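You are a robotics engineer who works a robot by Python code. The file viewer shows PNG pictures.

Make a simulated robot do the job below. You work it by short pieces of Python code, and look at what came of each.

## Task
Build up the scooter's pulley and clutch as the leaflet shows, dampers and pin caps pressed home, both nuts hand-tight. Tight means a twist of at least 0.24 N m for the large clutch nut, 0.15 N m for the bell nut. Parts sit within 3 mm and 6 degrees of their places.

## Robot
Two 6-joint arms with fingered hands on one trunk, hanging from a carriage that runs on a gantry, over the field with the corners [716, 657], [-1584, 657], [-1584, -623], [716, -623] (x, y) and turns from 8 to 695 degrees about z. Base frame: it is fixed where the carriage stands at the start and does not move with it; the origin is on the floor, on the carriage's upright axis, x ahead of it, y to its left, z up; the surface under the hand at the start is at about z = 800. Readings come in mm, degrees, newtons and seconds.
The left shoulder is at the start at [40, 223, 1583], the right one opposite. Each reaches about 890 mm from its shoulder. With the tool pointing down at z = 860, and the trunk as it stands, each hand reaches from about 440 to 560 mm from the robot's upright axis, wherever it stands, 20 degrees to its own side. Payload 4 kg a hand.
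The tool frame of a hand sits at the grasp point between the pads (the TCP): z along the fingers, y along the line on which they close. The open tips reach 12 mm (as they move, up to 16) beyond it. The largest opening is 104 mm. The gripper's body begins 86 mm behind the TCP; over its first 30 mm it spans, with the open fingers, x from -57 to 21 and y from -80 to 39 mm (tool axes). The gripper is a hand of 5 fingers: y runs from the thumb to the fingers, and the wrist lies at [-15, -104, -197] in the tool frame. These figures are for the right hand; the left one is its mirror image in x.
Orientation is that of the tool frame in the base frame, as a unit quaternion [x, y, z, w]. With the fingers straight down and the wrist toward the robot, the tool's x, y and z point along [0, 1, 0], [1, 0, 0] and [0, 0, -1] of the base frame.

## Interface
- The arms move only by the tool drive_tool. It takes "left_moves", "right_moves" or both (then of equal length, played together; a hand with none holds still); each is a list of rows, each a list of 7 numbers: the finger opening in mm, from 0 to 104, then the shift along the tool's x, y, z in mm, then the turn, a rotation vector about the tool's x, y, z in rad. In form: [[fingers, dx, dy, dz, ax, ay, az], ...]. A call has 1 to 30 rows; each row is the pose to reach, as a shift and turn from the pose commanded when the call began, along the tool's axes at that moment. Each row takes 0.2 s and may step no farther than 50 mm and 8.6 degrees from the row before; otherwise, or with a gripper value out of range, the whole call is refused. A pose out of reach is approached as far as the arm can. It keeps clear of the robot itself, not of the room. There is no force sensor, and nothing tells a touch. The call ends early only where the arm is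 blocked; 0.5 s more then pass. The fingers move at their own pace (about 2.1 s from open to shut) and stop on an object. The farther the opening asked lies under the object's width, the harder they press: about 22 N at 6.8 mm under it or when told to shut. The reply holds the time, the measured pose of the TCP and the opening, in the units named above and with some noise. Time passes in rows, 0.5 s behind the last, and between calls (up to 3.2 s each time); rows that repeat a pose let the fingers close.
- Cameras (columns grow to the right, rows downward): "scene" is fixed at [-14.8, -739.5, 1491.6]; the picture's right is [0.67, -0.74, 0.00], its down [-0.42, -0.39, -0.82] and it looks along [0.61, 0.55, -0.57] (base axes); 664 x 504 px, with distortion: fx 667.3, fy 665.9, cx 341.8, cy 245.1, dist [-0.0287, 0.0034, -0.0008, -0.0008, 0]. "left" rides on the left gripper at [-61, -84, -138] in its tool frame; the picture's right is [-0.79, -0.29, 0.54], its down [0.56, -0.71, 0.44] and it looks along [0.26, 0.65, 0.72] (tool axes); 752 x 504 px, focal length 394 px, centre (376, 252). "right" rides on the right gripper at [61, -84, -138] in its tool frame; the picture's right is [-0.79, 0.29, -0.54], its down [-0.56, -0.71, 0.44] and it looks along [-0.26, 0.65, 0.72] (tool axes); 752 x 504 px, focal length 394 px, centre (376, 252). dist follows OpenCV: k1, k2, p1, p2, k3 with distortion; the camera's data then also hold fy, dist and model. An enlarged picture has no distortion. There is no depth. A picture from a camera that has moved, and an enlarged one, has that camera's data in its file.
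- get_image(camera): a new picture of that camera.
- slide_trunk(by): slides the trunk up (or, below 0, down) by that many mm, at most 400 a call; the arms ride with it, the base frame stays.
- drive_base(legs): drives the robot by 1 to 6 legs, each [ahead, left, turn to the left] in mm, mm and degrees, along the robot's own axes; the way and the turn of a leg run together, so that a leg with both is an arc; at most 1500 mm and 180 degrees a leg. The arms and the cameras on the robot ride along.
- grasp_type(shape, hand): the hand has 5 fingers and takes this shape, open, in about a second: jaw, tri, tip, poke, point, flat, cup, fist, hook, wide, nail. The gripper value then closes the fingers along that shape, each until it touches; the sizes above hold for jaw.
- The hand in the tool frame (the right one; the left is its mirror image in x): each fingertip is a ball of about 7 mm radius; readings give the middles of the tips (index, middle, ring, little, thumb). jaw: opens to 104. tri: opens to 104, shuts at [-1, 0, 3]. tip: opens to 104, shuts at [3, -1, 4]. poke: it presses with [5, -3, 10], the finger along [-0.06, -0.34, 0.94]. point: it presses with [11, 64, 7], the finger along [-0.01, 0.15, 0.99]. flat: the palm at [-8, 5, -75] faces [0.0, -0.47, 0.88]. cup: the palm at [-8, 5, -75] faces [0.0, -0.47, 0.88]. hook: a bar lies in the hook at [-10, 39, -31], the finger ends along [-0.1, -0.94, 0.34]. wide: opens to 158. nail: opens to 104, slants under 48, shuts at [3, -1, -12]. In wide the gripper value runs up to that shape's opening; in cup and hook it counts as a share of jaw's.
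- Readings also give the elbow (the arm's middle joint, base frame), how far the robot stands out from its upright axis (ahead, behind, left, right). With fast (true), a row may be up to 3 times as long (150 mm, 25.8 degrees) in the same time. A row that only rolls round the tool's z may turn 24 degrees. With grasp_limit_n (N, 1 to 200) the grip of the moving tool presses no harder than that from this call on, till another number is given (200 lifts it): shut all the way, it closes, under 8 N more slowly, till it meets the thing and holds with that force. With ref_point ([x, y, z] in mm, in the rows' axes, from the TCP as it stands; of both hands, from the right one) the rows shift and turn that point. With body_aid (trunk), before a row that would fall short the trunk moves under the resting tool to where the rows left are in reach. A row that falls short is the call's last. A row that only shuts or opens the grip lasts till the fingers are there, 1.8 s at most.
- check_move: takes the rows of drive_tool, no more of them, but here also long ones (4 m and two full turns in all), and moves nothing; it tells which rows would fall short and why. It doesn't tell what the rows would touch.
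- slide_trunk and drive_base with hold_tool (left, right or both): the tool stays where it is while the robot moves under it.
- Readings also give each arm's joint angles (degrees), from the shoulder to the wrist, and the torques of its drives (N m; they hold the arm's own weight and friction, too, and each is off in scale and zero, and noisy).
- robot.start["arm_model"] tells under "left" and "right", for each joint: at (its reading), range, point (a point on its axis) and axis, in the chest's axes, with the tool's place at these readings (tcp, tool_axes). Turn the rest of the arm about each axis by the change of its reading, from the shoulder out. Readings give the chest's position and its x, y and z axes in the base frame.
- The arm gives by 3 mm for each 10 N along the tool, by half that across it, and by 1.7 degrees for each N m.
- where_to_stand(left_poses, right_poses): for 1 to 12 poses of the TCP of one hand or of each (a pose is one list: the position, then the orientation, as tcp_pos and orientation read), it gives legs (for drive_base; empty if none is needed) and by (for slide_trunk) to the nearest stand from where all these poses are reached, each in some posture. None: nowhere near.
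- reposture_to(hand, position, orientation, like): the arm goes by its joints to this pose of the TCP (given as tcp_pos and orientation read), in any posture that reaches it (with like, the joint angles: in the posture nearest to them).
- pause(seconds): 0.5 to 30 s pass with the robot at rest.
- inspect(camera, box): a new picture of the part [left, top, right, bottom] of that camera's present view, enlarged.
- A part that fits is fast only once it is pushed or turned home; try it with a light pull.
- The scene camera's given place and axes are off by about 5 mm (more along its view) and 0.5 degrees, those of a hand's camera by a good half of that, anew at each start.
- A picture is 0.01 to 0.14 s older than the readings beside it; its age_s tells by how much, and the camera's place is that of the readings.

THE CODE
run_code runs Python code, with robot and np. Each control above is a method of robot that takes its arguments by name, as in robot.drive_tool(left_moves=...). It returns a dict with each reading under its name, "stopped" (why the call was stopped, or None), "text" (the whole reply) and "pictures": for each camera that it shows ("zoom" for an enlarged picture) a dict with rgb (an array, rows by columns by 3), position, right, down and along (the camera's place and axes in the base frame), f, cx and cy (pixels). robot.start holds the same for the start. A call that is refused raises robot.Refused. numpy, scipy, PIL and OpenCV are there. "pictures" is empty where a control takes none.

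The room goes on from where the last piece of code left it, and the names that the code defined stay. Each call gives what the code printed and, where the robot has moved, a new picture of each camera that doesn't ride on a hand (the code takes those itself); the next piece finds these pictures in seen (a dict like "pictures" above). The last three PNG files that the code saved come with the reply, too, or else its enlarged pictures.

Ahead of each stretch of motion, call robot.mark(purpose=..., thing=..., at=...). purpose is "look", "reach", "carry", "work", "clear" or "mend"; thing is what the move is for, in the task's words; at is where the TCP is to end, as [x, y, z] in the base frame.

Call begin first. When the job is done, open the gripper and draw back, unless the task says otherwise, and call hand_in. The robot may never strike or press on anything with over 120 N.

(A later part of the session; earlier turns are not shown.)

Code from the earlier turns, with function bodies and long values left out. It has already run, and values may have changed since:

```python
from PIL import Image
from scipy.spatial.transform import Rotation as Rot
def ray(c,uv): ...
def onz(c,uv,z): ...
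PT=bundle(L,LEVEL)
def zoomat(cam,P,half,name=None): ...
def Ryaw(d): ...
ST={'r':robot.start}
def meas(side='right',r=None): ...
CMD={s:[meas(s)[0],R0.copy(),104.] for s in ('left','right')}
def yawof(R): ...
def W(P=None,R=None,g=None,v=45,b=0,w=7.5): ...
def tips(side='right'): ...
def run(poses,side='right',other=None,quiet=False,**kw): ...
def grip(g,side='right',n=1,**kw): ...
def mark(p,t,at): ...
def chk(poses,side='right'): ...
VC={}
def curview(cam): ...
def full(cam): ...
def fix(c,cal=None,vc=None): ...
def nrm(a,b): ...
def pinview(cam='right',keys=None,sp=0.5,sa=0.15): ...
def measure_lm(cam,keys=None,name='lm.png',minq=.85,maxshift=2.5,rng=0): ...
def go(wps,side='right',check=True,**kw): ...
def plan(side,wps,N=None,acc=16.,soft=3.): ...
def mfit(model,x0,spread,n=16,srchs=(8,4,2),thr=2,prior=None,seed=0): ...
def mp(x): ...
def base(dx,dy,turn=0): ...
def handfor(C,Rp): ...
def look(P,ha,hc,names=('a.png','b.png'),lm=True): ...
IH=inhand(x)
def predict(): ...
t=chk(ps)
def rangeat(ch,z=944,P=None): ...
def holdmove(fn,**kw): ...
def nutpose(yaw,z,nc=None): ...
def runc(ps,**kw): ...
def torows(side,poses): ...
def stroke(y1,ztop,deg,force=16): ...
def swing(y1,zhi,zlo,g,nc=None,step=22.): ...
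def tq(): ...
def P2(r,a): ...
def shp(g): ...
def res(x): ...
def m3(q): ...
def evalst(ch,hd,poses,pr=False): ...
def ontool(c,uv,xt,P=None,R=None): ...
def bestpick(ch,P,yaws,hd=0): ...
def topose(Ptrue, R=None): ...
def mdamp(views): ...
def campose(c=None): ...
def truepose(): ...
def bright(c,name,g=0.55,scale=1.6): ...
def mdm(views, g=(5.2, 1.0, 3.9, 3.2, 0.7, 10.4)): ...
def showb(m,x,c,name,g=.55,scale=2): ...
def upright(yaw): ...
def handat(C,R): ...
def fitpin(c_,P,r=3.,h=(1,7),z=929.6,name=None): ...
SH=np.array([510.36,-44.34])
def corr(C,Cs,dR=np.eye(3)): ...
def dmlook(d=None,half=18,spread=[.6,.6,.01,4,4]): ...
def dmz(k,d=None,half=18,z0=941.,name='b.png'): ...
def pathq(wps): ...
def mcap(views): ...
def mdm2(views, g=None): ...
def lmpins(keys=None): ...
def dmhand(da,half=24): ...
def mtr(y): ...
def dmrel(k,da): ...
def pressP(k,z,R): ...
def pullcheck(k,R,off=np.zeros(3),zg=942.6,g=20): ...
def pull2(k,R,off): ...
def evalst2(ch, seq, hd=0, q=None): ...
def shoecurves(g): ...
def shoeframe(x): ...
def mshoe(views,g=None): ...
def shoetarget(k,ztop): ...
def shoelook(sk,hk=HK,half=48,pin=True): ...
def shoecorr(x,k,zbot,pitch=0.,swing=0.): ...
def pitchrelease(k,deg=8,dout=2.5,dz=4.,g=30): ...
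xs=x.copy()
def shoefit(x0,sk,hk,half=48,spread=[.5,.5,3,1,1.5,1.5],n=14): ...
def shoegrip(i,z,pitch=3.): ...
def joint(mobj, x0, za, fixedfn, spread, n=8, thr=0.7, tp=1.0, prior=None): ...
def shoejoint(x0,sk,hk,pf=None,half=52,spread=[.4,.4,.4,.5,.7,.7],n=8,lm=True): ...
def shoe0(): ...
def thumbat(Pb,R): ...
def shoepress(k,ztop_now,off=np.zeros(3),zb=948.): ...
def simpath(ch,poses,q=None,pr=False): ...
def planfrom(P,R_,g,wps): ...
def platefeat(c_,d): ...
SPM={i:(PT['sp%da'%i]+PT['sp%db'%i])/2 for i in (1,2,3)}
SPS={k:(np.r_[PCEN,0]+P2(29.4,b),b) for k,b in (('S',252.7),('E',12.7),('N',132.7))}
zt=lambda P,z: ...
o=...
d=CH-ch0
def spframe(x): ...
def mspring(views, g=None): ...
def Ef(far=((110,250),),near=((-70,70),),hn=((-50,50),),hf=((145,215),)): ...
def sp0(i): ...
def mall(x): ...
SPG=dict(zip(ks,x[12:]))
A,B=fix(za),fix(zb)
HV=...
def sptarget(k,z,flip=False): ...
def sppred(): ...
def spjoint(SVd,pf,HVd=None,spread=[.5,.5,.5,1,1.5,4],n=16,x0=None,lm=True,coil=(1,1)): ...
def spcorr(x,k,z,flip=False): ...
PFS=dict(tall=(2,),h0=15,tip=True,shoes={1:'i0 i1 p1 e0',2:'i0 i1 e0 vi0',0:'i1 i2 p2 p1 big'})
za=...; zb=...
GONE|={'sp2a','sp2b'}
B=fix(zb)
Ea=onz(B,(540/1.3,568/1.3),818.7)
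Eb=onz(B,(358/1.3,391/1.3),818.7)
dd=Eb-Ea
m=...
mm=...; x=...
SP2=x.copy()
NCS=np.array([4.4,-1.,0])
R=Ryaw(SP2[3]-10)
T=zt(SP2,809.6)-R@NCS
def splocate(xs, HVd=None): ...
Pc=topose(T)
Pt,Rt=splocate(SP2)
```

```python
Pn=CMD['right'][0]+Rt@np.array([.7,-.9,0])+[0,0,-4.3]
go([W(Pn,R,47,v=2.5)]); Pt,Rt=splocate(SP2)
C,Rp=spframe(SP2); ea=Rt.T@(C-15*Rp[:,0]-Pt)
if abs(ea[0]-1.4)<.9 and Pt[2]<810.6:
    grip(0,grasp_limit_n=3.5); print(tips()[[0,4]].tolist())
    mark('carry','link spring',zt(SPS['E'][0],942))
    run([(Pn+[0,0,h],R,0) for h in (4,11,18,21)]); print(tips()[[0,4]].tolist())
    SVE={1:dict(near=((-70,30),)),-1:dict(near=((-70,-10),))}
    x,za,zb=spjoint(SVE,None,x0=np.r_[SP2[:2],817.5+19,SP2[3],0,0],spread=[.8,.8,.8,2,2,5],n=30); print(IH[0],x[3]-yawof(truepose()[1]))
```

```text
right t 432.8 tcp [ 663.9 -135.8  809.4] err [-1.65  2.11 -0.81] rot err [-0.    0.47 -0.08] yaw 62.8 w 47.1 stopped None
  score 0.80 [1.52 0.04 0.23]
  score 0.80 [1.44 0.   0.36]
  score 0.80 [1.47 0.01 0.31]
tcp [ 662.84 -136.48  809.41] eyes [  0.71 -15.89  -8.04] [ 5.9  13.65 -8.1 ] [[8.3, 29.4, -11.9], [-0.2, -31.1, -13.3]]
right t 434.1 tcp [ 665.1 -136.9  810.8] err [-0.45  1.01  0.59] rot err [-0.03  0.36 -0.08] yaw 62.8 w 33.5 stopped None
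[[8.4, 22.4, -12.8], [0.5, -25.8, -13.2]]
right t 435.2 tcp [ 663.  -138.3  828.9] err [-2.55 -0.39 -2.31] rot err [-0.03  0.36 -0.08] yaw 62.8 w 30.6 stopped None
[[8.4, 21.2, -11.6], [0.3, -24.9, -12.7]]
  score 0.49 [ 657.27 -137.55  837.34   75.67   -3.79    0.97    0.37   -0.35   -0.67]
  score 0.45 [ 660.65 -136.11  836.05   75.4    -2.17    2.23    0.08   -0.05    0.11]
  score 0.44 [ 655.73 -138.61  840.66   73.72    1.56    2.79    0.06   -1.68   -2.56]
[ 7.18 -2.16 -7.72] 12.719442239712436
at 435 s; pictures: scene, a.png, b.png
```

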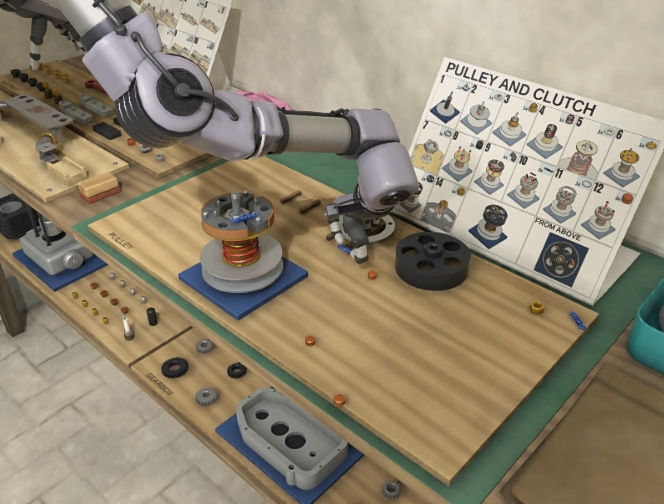

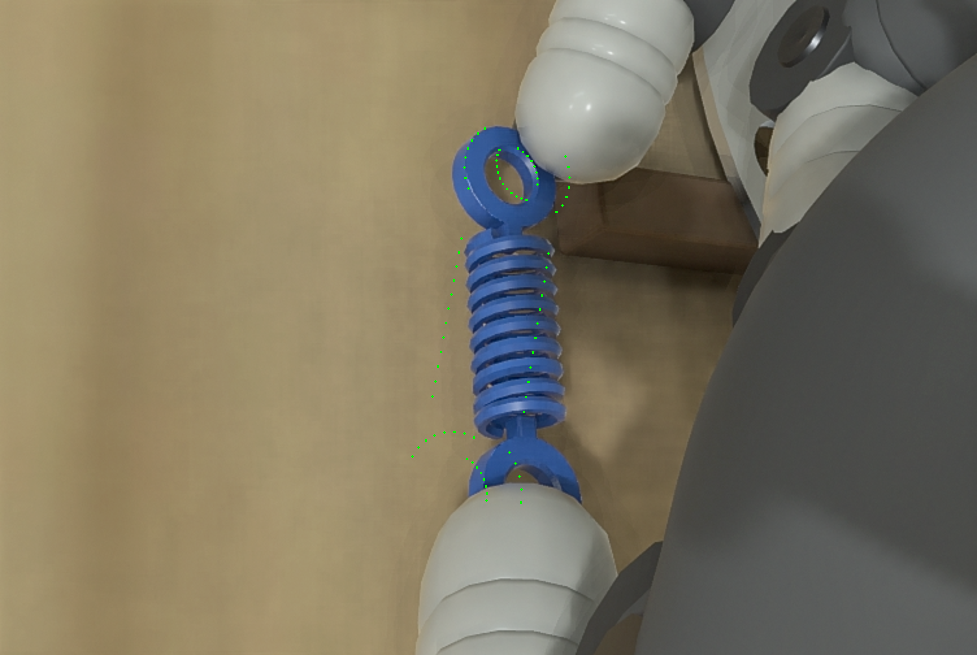

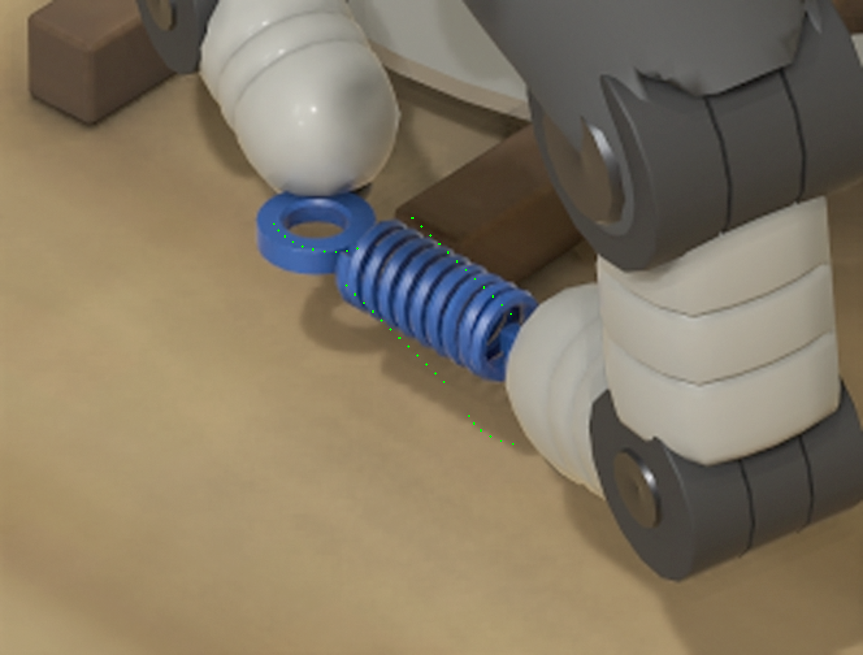

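```python
print(HV, SPG, meas() if False else '')
x,za,zb=spjoint(SVE,None,x0=np.r_[659.5,-136,835.5,85,0,0],spread=[1,1,1,4,3,5],n=40)
print(x, IH[0], Rot.from_matrix(IH[1]).as_euler('ZYX',degrees=True))
Pt,Rt=truepose(); C,Rp=spframe(x)
print(Pt,yawof(Rt),Rt.T@(C-15*Rp[:,0]-Pt),Rt.T@(C+15*Rp[:,0]-Pt),tips())
```

```text
{-1: {'far': ((150, 200),), 'near': ((-130, -50),), 'hf': ((150, 230),)}, 1: {'far': ((100, 170),), 'near': ((-90, -10),), 'hn': ((-60, 60),), 'hf': ((140, 220),)}} {'ro': np.float64(5.037123180975705), 'ri': np.float64(3.0091626744611015), 'h': np.float64(1.185124582409798), 'rc': np.float64(4.010867610278063), 'ch': np.float64(0.004609407120785482)} 
  score 0.78 [ 658.93 -137.23  836.55   86.24    2.74    1.34   -1.16    0.58    0.  ]
  score 0.65 [ 659.91 -136.31  835.59   84.73    3.51   -0.04   -0.71    0.7     0.23]
  score 0.65 [ 661.8  -134.64  833.78   85.82    2.99    0.62   -0.46    1.44    0.66]
[ 658.93 -137.23  836.55   86.24    2.74    1.34] [ 4.54 -1.1  -6.94] [  66.73   -2.64 -178.99]
[ 663.44 -138.32  829.58] 62.951640170673485 [ -1.38 -14.87  -7.63] [10.46 12.67 -6.25] [[  8.4  21.2 -11.6]
 [-10.1  -4.5 -53.6]
 [-27.1  -6.4 -62. ]
 [-42.3  -7.9 -67.2]
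 [  0.3 -24.9 -12.7]]
at 435 s; pictures: a.png, b.png
```

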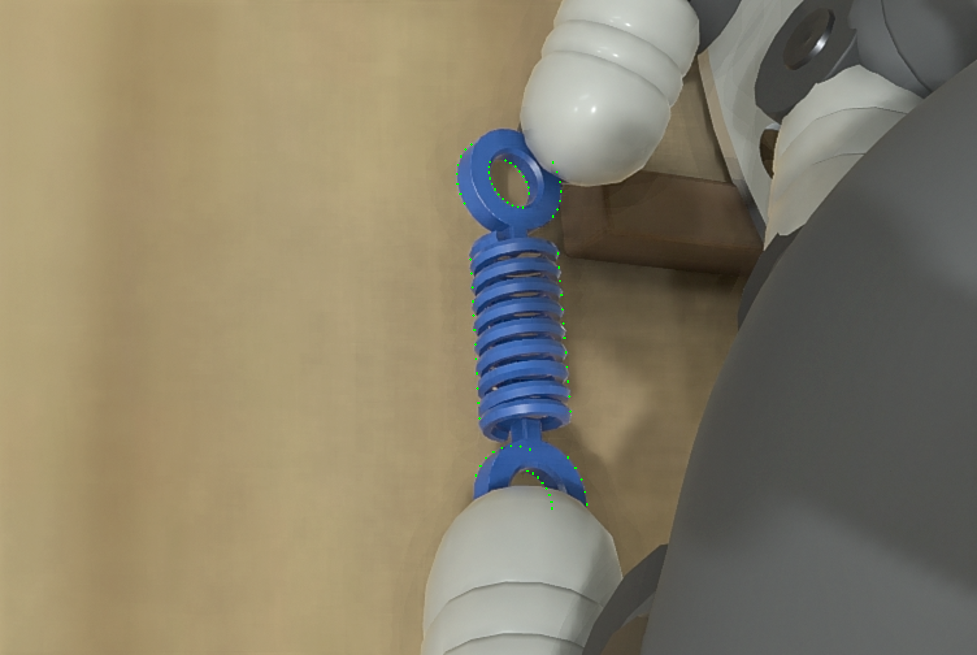

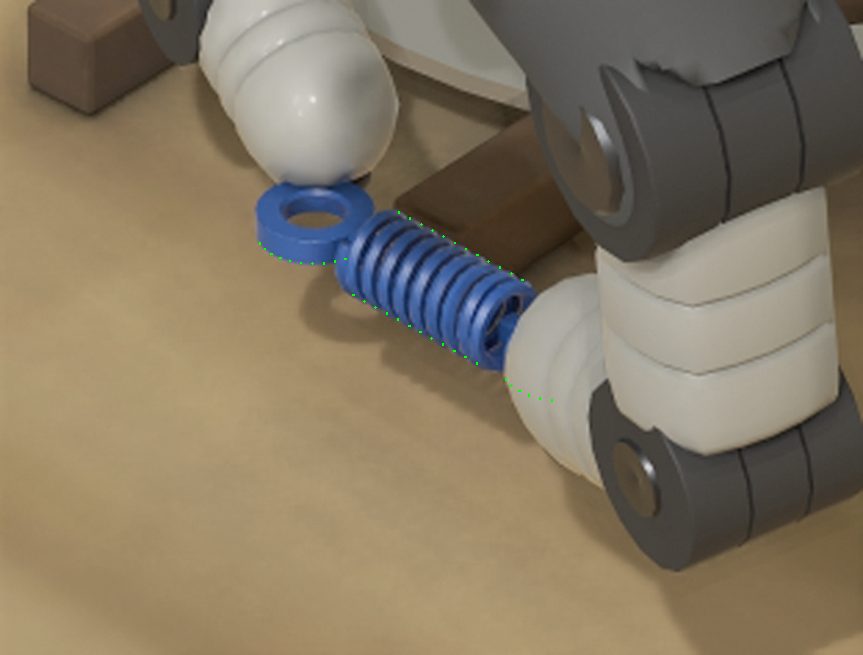

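```python
Pt_,Rt2=handfor(*sptarget('E',958)); Pc=topose(Pt_); print(Pt_,Pc,yawof(Rt2))
import inspect as _i
P0=CMD['right'][0]
wps=[W([655,-128,905],Ryaw(67),0,v=35,b=30),W([600,-72,972],Ryaw(74),0,v=35,b=30),W(Pc+[8,-2,6],Rt2,0,v=25,b=5),W(Pc,Rt2,0,v=10)]
ps=plan('right',wps); print(len(ps)); print(chk(ps))
for p in ps: print(np.round(p[0],1),round(yawof(p[1]),1))
```

```text
[543.99 -37.56 951.11] [546.11 -37.14 952.73] 78.60987216151496
12
every row is in reach
[ 664.6 -137.   838.1] 63.3
[ 661.6 -134.2  858.6] 64.4
[ 656.4 -129.2  889.7] 66.2
[ 644.3 -117.1  917.3] 68.3
[627.1 -99.6 939. ] 70.5
[609.2 -81.6 959.4] 72.8
[590.7 -65.8 967. ] 74.9
[572.2 -52.1 964. ] 76.8
[558.3 -42.1 959.9] 78.2
[550.7 -38.3 956.2] 78.6
[547.2 -37.4 953.5] 78.6
[546.1 -37.1 952.7] 78.6
at 435 s; pictures: scene
```

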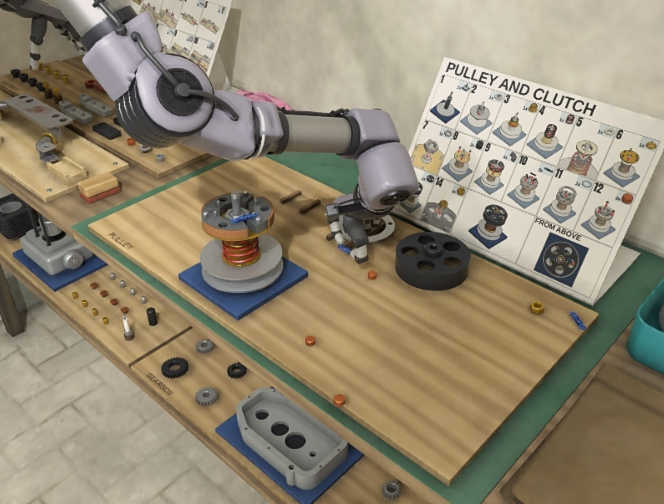

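```python
mark('carry','second link spring',Pc)
run(ps)
print(sppred())
za,zb=look(sppred()[:3]-[0,0,4],34,30)
zr=zoomat('right',np.r_[SH,948],58,'c.png')
```

```text
right t 437.9 tcp [545.7 -35.8 953. ] err [-0.41  1.34  0.27] rot err [ 0.3   0.26 -0.44] yaw 78.2 w 30.6 stopped None
[541.1  -37.3  959.41 101.33  -0.27   0.19]
view r220 2 [-1.26  0.76  0.3  -0.01 -0.05 -0.01] rms 0.021315384527805497
at 438 s; pictures: scene, a.png, b.png, c.png
```

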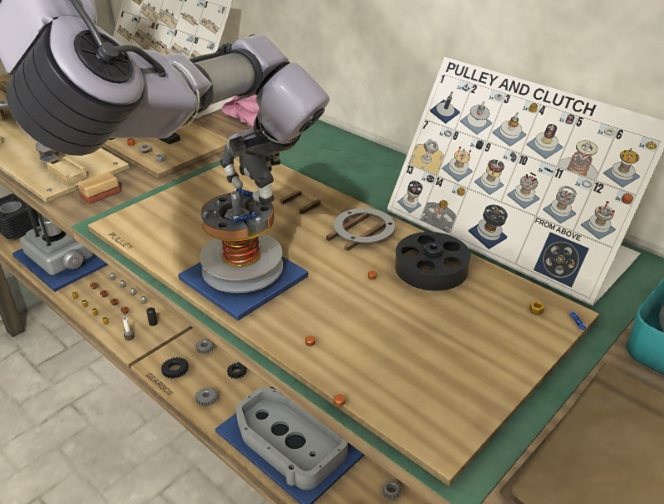

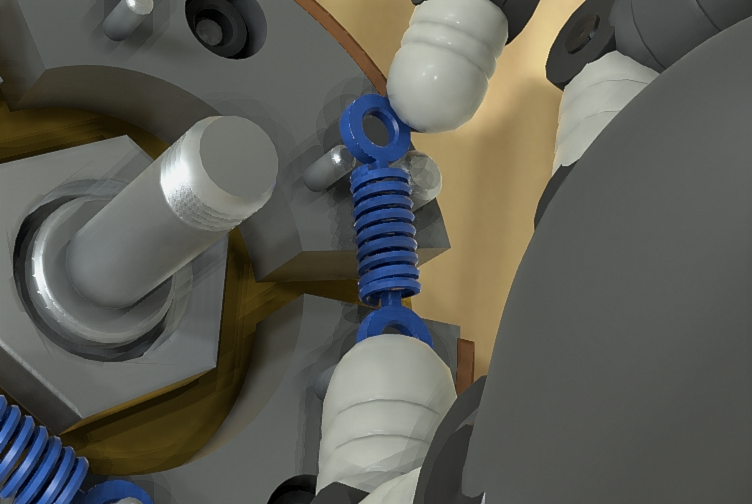

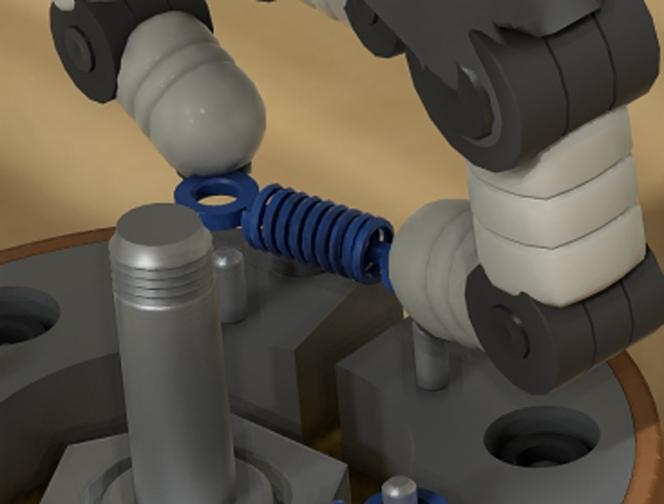

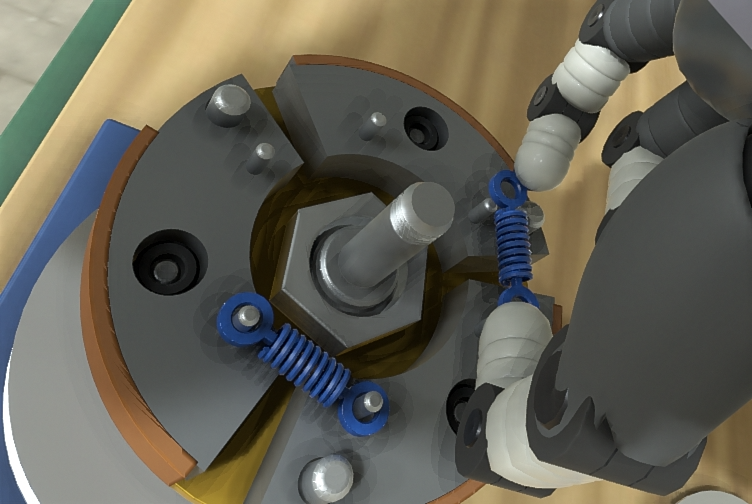

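```python
PFE={'tall':(1,),'h0':15,'tip':True,'shoes':{1:'i0 i1 p1 e0',0:'i1 p1 e0'}}
try:
    x,za,zb=spjoint(SVE,PFS,n=20)
    print(x); print(spcorr(x,'E',954))
except Exception as e: print(e)
```

```text
view r220 2 [-1.26  0.76  0.3  -0.01 -0.05 -0.01] rms 0.021347687030824403
  score 0.64 [540.38 -36.24 958.12 103.33  -0.84   0.28   0.26  -0.18  -0.67]
  score 0.64 [540.38 -36.23 958.13 103.29  -0.75   0.31   0.26  -0.17  -0.68]
  score 0.64 [540.33 -36.26 958.18 103.21  -0.67   0.33   0.28  -0.12  -0.75]
[540.38 -36.24 958.12 103.33  -0.84   0.28]
eye offs [1.47 2.02] [0.76 1.66] z 958.12 IH [ 4.34 -0.62 -6.  ]
(array([545.03, -39.2 , 948.67]), array([[-0.97,  0.22,  0.02],
       [ 0.22,  0.97,  0.04],
       [-0.01,  0.04, -1.  ]]))
at 438 s; pictures: a.png, b.png, c.png
```

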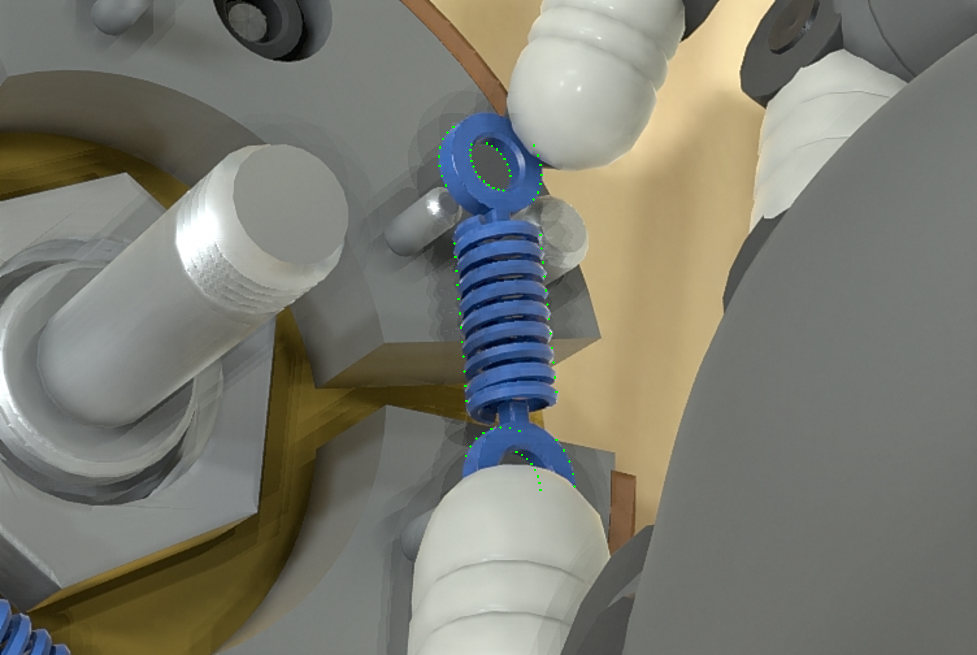

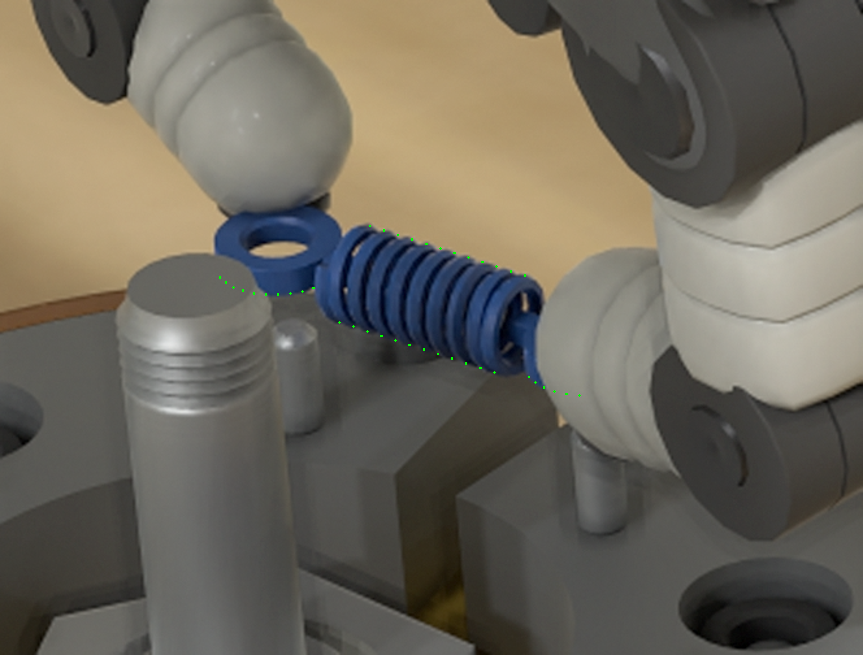

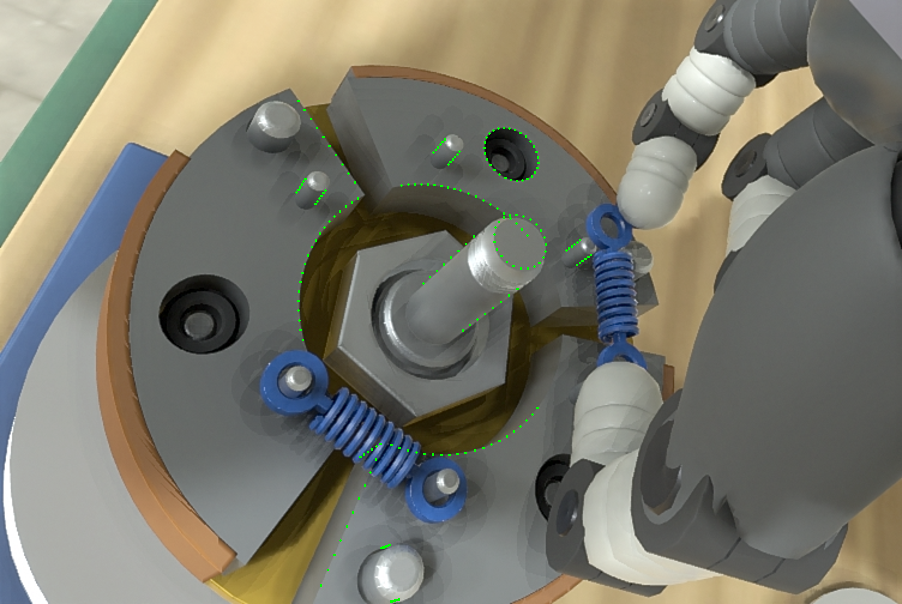

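```python
P,R=spcorr(x,'E',954.3)
go([W(P,R,0,v=3)])
x,za,zb=spjoint(SVE,PFS,n=20)
print(x); print(spcorr(x,'E',949.5))
```

```text
eye offs [1.47 2.02] [0.76 1.66] z 958.12 IH [ 4.34 -0.62 -6.  ]
right t 438.9 tcp [544.7 -38.2 948.9] err [-0.33  1.   -0.07] rot err [-0.01  0.39 -0.36] yaw 76.8 w 30.6 stopped None
view r221 2 [-0.86 -0.79 -0.23 -0.04 -0.03 -0.07] rms 0.018557698224016855
  score 0.59 [538.53 -38.   954.62 102.19  -0.05  -0.53   0.45  -0.03  -1.  ]
  score 0.59 [538.51 -38.01 954.63 102.2   -0.05  -0.6    0.43  -0.04  -0.98]
  score 0.59 [538.48 -38.04 954.67 102.17  -0.03  -0.58   0.45  -0.02  -1.03]
[538.53 -38.   954.62 102.19  -0.05  -0.53]
eye offs [-0.68  0.19] [-0.81 -0.04] z 954.62 IH [ 4.27 -0.59 -5.88]
(array([545.73, -39.31, 943.81]), array([[-0.97,  0.23,  0.01],
       [ 0.23,  0.97,  0.03],
       [-0.  ,  0.03, -1.  ]]))
at 439 s; pictures: scene, a.png, b.png, c.png
```

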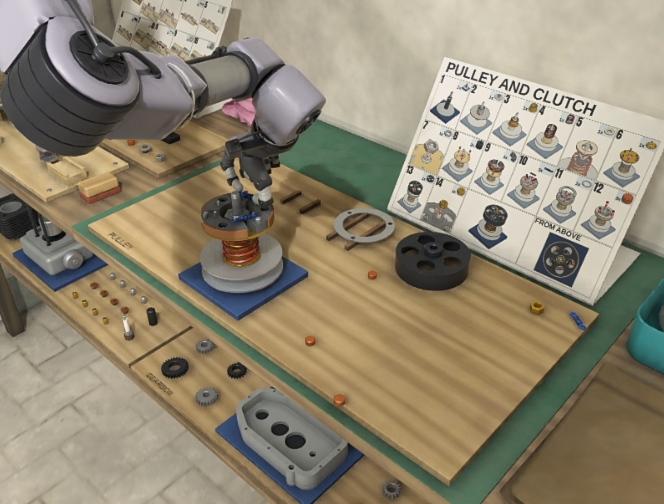

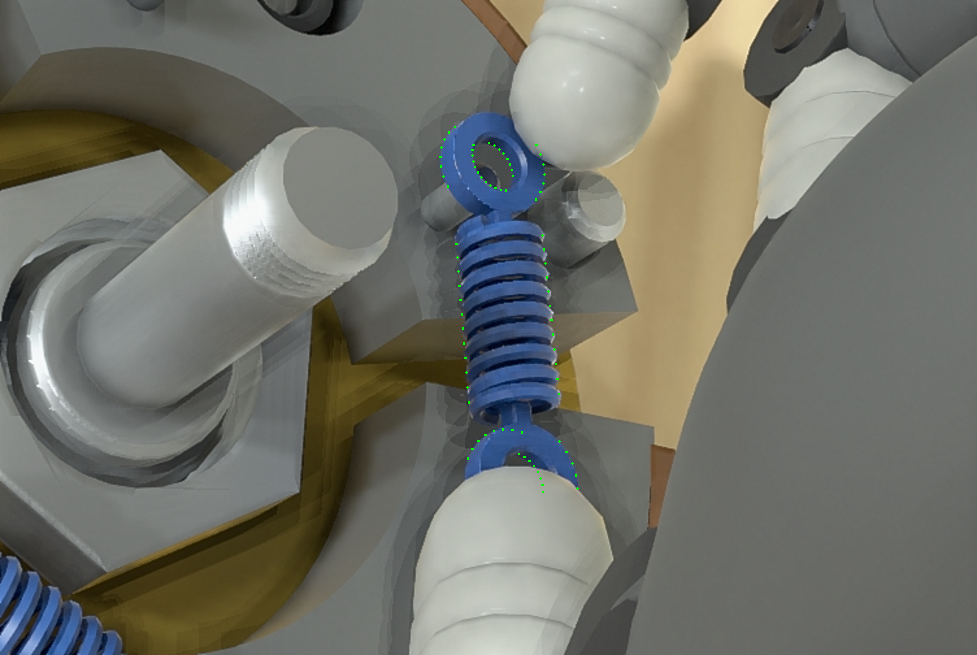

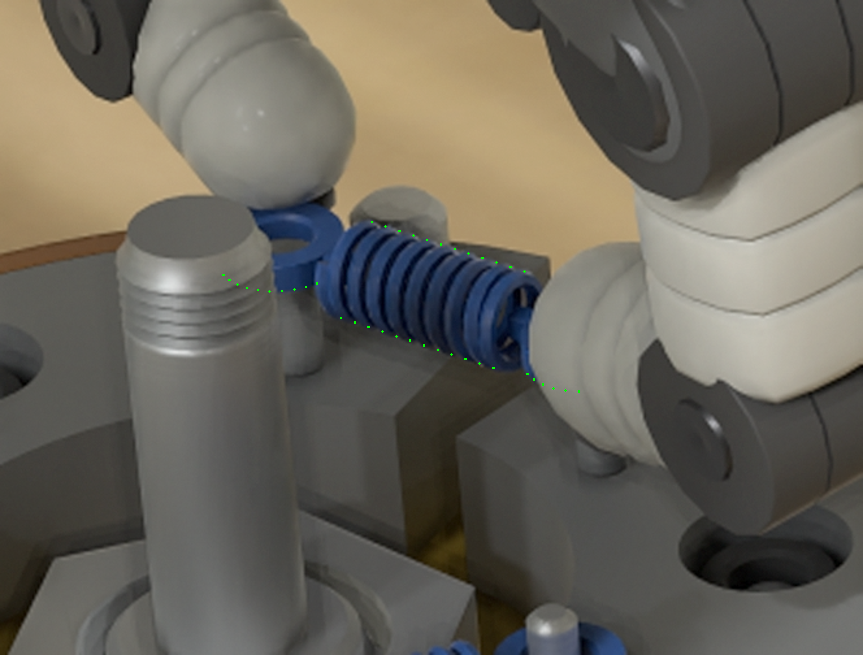

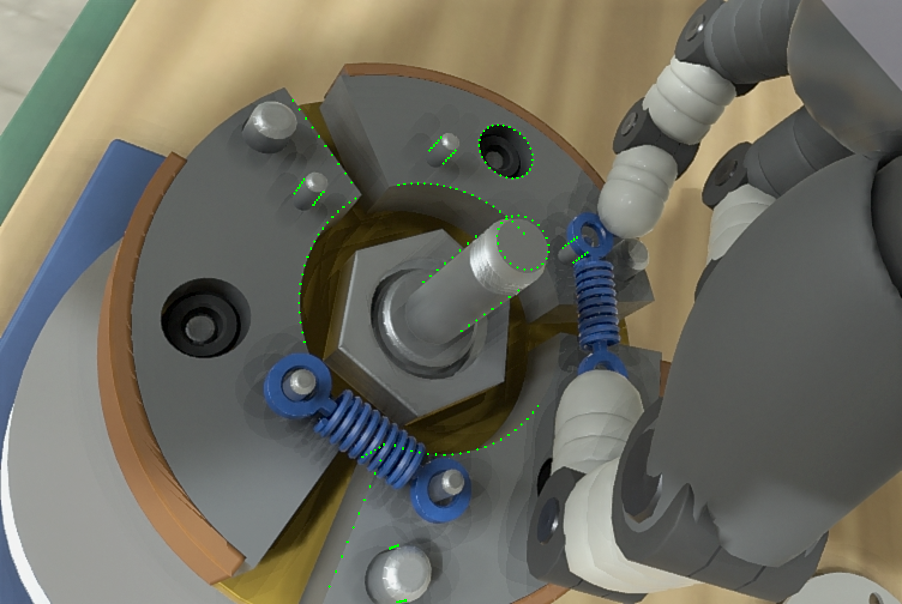

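```python
P,R=spcorr(x,'E',949.6); P1=P+[0,0,3.8]
go([W(P1,R,0,v=2),W(P,R,0,v=1.6)])
x,za,zb=spjoint(SVE,PFS,n=20)
print(x); print(spcorr(x,'E',949.5))
```

```text
eye offs [-0.68  0.19] [-0.81 -0.04] z 954.62 IH [ 4.27 -0.59 -5.88]
right t 440.2 tcp [545.2 -38.1 944.3] err [-0.53  1.21  0.39] rot err [-0.03  0.25  0.09] yaw 76.9 w 30.6 stopped None
view r222 2 [-1.69  0.02  0.19 -0.03 -0.09 -0.05] rms 0.02576922727246163
  score 0.60 [540.07 -38.18 949.74 102.13   0.48  -1.36   0.23  -0.2   -0.53]
  score 0.60 [540.05 -38.21 949.75 102.02   0.73  -0.45   0.23  -0.19  -0.55]
  score 0.60 [539.97 -38.13 949.82 102.     0.5   -2.64   0.3    0.03  -0.8 ]
[540.07 -38.18 949.74 102.13   0.48  -1.36]
eye offs [0.85 0.  ] [ 0.75 -0.22] z 949.74 IH [ 4.32 -0.62 -6.03]
(array([544.79, -39.21, 943.52]), array([[-0.97,  0.23, -0.02],
       [ 0.23,  0.97,  0.04],
       [ 0.02,  0.03, -1.  ]]))
at 440 s; pictures: scene, a.png, b.png, c.png
```

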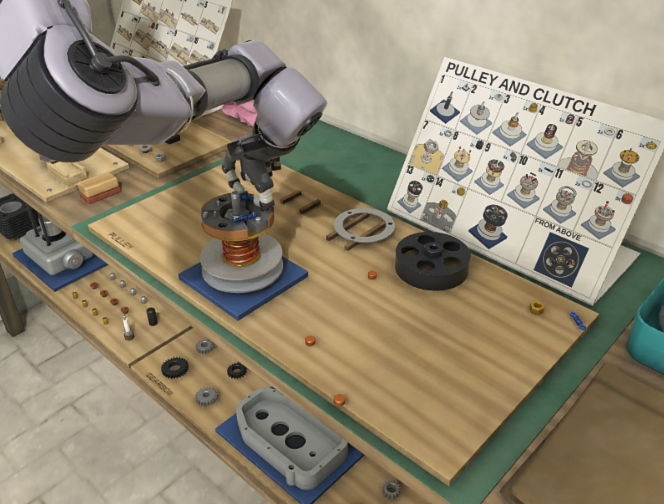

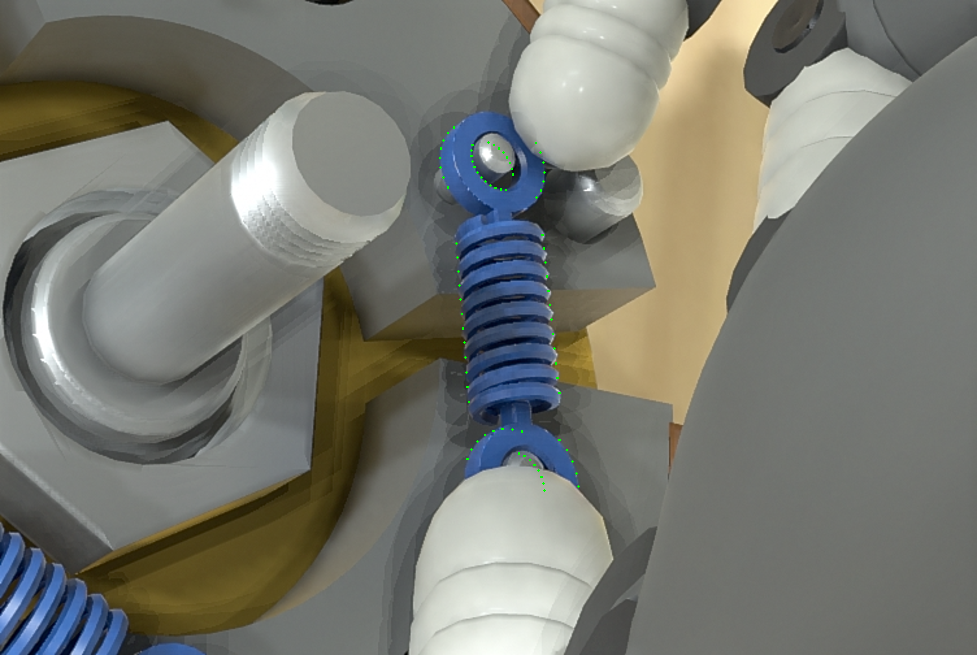

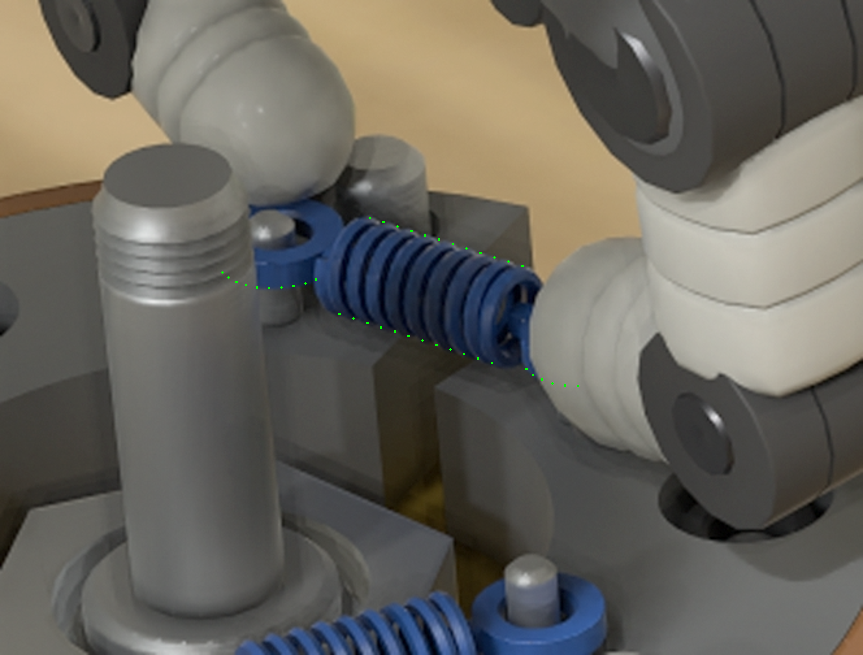

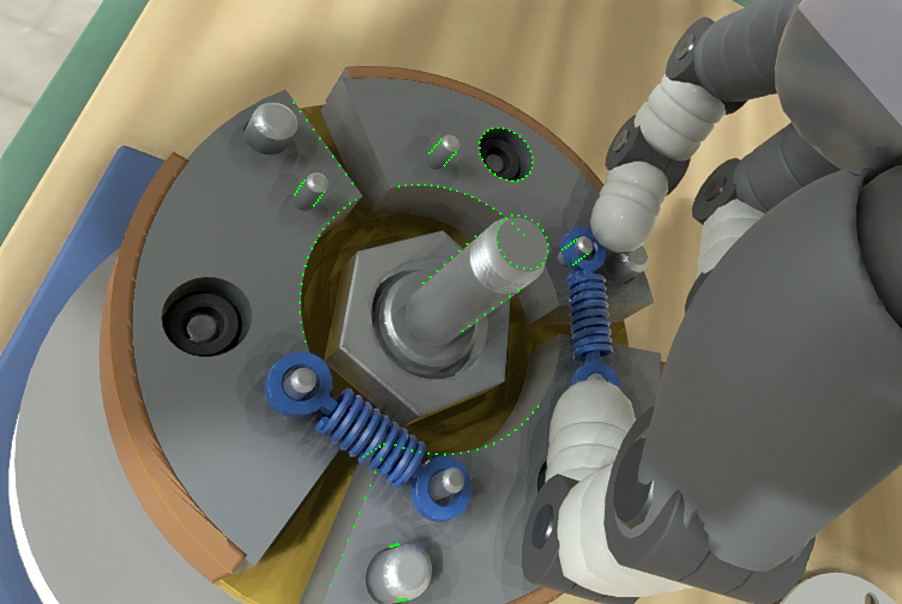

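```python
P,R,_=CMD['right']
mark('clear','second link spring',P+[12,-6,38])
grip(47)
go([W(P+[1,0,14],R,47,v=10,b=6),W(P+[12,-6,38],Ryaw(72),47,v=25)])
za,zb=look(np.r_[SH,948],58,55)
print(SPM if not isinstance(SPM,dict) else SPM.keys(), SPS)
```

```text
right t 441.4 tcp [545.1 -38.  944.3] err [-0.63  1.31  0.39] rot err [-0.03  0.25  0.09] yaw 76.9 w 47.2 stopped None
right t 443.1 tcp [557.7 -42.8 980.3] err [-0.03  2.51 -1.61] rot err [-0.06  0.36 -0.19] yaw 71.8 w 47.4 stopped None
view not pinned
dict_keys([1, 2, 3]) {'S': (array([501.7 , -72.44,   0.  ]), 252.7), 'E': (array([539.12, -37.91,   0.  ]), 12.7), 'N': (array([490.5 , -22.76,   0.  ]), 132.7)}
at 443 s; pictures: scene, a.png, b.png
```

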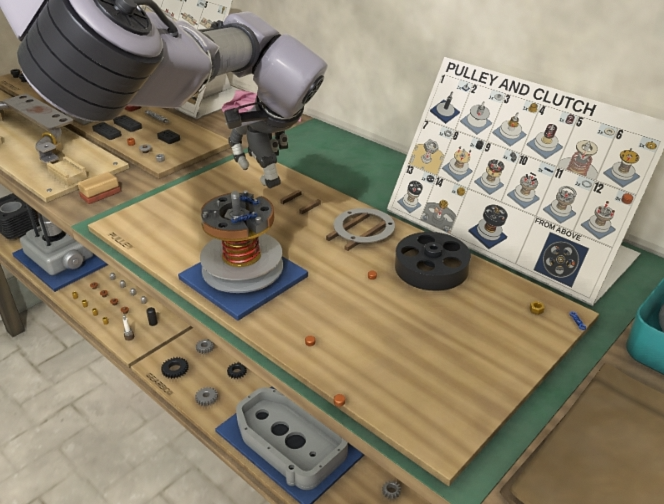

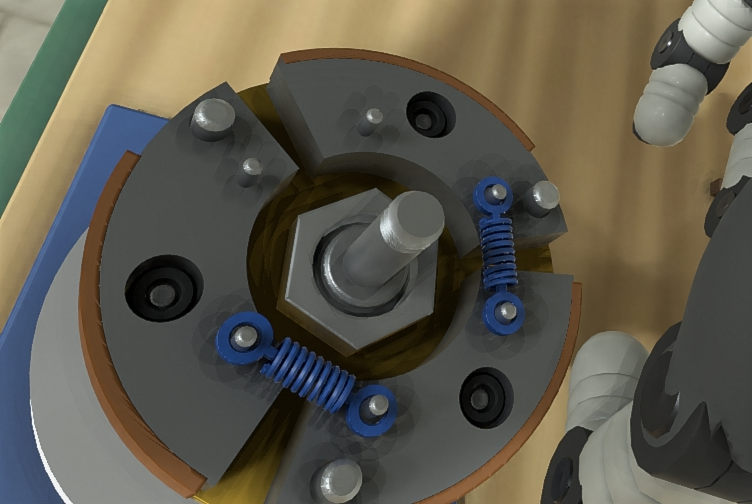

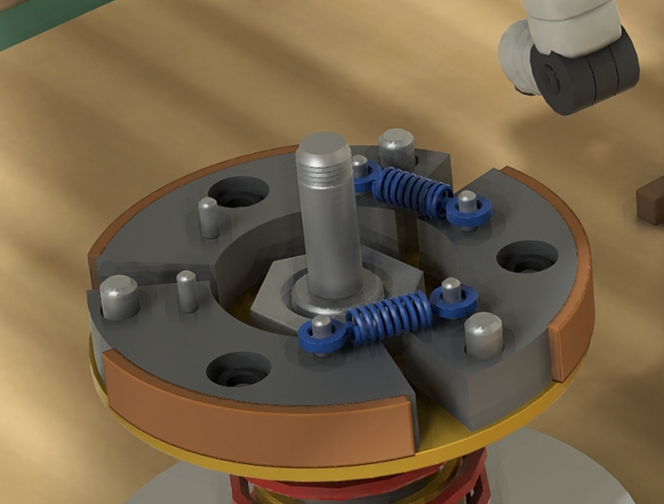

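```python
print(SPM[3])
pk=[((781,-500,810),46),((775,-490,870),46)]
pl=[((494,-26,944),34),((490,-20,985),34)]
print('pick')
for cx in (270,320,380,430):
    print(cx,[(cy,evalst2((cx,cy,1460),pk)[0]) for cy in (-100,-50,0,50,100)])
print('place')
for cx in (100,150,200,250,320):
    print(cx,[(cy,evalst2((cx,cy,1460),pl)[0]) for cy in (200,260,320,380,440)])
zs=zoomat('scene',[778,-498,817],30,'a.png')
zs2=zoomat('scene',[770,-470,817],75,'b.png')
print(ST['r']['chest position'])
```

```text
[ 777.95 -498.15  818.51]
pick
270 [(-100, [12, 27]), (-50, [-15, 31]), (0, [-33, 13]), (50, [-52, -19]), (100, [-73, -40])]
320 [(-100, [27, 30]), (-50, [23, 35]), (0, [-12, 38]), (50, [-32, 15]), (100, [-54, -21])]
380 [(-100, [30, 35]), (-50, [34, 40]), (0, [28, 44]), (50, [-11, 40]), (100, [-33, 9])]
430 [(-100, [33, 39]), (-50, [38, 45]), (0, [41, 49]), (50, [20, 51]), (100, [-19, 33])]
place
100 [(200, [7, 6]), (260, [21, 22]), (320, [33, 26]), (380, [39, 31]), (440, [45, 39])]
150 [(200, [7, 6]), (260, [23, 16]), (320, [27, 19]), (380, [32, 25]), (440, [32, 16])]
200 [(200, [8, 7]), (260, [18, 10]), (320, [22, 15]), (380, [24, 7]), (440, [13, -10])]
250 [(200, [9, 4]), (260, [14, 6]), (320, [18, 8]), (380, [9, -18]), (440, [1, -34])]
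320 [(200, [8, -2]), (260, [9, 4]), (320, [2, -22]), (380, [-19, -49]), (440, [-25, -61])]
[268.6, 305.0, 1462.2]
at 443 s; pictures: a.png, b.png
```

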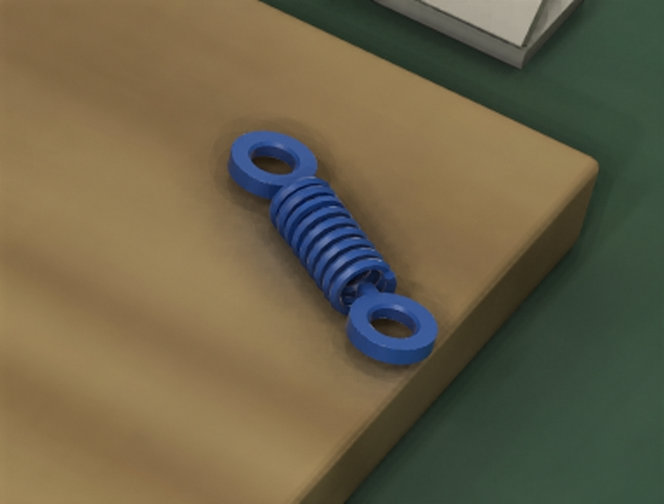

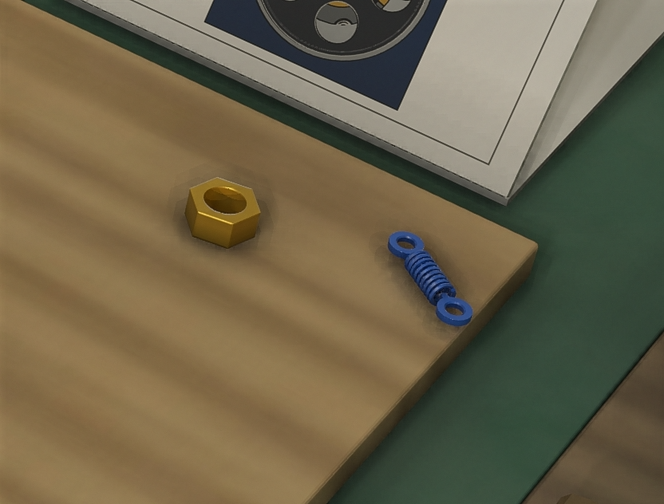

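```python
print('leaflet corner',onz(zs2,(507,200),801),'along bottom',onz(zs2,(120,30),801),'board corner',onz(zs2,(537,243),813.6),onz(zs,(597,162),813.6),onz(zs,(285,500),813.6))
c=fix(full('scene'))
# top corners of the leaflet: intersect the ray with the vertical plane y = const of the bottom corner
B=onz(zs2,(507,200),801); A=onz(zs2,(120,30),801); d=nrm(B-A)
o,r_=ray(zs2,(597,0)) if isinstance(ray(zs2,(597,0)),tuple) else (zs2['position'],ray(zs2,(597,0)))
t=((B-o)@d)/(r_@d); print('side edge point',o+t*r_, 'dir',d)
SVb={1:dict(far=((110,250),),near=((-80,20),),hf=((140,220),)),-1:dict(far=((100,150),),near=((-80,80),),hf=((140,220),))}
m=mspring([(zs,SVb,1)])
xs=mfit(lambda y:m(np.r_[y[0],y[1],817.5,y[2],y[3],y[4]]),np.r_[778,-498,53.7,0,0],[1,1,3,2,3],n=20,thr=.7,prior=[50,50,50,3,3])
XS3=np.r_[xs[0],xs[1],817.5,xs[2:]]; showb(m,XS3,zs,'a.png',g=.8,scale=1.3); print(XS3)
```

```text
leaflet corner [ 861.88 -487.81  801.  ] along bottom [ 858.  -350.9  801. ] board corner [ 832.73 -508.28  813.6 ] [ 832.35 -508.53  813.6 ] [ 749.46 -507.8   813.6 ]
Traceback (most recent call last):
  File "code254", line 4, in <module>
    B=onz(zs2,(507,200),801); A=onz(zs2,(120,30),801); d=nrm(B-A)
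                                                         ~~~^^^^^
TypeError: nrm() missing 1 required positional argument: 'b'
at 443 s; pictures: none, as the robot has not moved
```

```python
d=(B-A)/np.linalg.norm(B-A)
rr=ray(zs2,(597,0)); o,r_=(rr if isinstance(rr,tuple) else (zs2['position'],rr))
t=((B-o)@d)/(r_@d); print('side edge point',o+t*r_, 'dir',d)
SVb={1:dict(far=((110,250),),near=((-80,20),),hf=((140,220),)),-1:dict(far=((100,150),),near=((-80,80),),hf=((140,220),))}
m=mspring([(zs,SVb,1)])
xs=mfit(lambda y:m(np.r_[y[0],y[1],817.5,y[2],y[3],y[4]]),np.r_[778,-498,53.7,0,0],[1,1,3,2,3],n=20,thr=.7,prior=[50,50,50,3,3])
XS3=np.r_[xs[0],xs[1],817.5,xs[2:]]; showb(m,XS3,zs,'a.png',g=.8,scale=1.3); print(XS3)
```

```text
side edge point [ 899.88 -486.74  858.85] dir [ 0.03 -1.    0.  ]
  score 0.92 [ 778.02 -498.22   53.69    0.06   -0.17]
  score 0.92 [ 778.02 -498.22   53.67    0.06   -0.29]
  score 0.92 [ 778.02 -498.23   53.68    0.07   -0.2 ]
[ 778.02 -498.22  817.5    53.69    0.06   -0.17]
at 443 s; pictures: a.png
```

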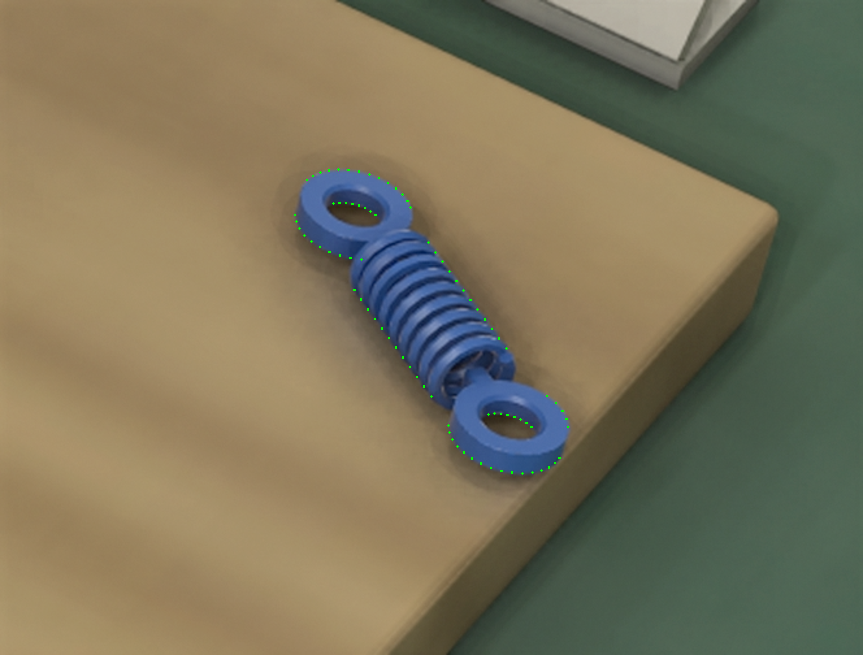

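```python
R3=Ryaw(53.7-8); C3=XS3[:3].copy()
T3=C3-R3@np.array([4.3,-.8,0]); T3[2]=809.6; print(T3)
mark('reach','third link spring',T3)
base(111,-335)
GONE.update({'sp3a','sp3b'}) if isinstance(GONE,set) else GONE.extend(['sp3a','sp3b'])
P0=CMD['right'][0]
go([W([T3[0]-8,T3[1]+8,885],Ryaw(47),47,v=48,b=35),W(T3+[0,0,14],R3,47,v=25)])
Pt,Rt=splocate(XS3)
zb=zoomat('scene',C3+[0,0,6],40,'b.png'); zf=full('right'); Image.fromarray(zf['rgb']).save('c.png')
```

```text
[ 781.66 -500.65  809.6 ]
base [382.3, -29.6, 0.2] [381.5, -29.0, 1462.5] None
right t 445.6 tcp [ 670.  -378.5  981.1] err [0. 0. 0.] rot err [-0.06  0.36 -0.19] yaw 71.8 w 47.4 stopped None
right t 448.1 tcp [ 779.3 -501.5  823.9] err [-2.36 -0.85  0.3 ] rot err [-0.06  0.15 -0.11] yaw 45.6 w 47.4 stopped None
  score 0.76 [-0.2  -0.99 -0.51]
  score 0.75 [-0.17 -0.99 -0.55]
  score 0.75 [-0.21 -1.   -0.5 ]
tcp [ 779.04 -501.36  823.21] eyes [  0.82 -13.31   5.71] [ 5.06 16.38  5.7 ] [[8.5, 28.9, -12.0], [1.1, -32.2, -13.4]]
at 448 s; pictures: scene, a.png, b.png, c.png
```

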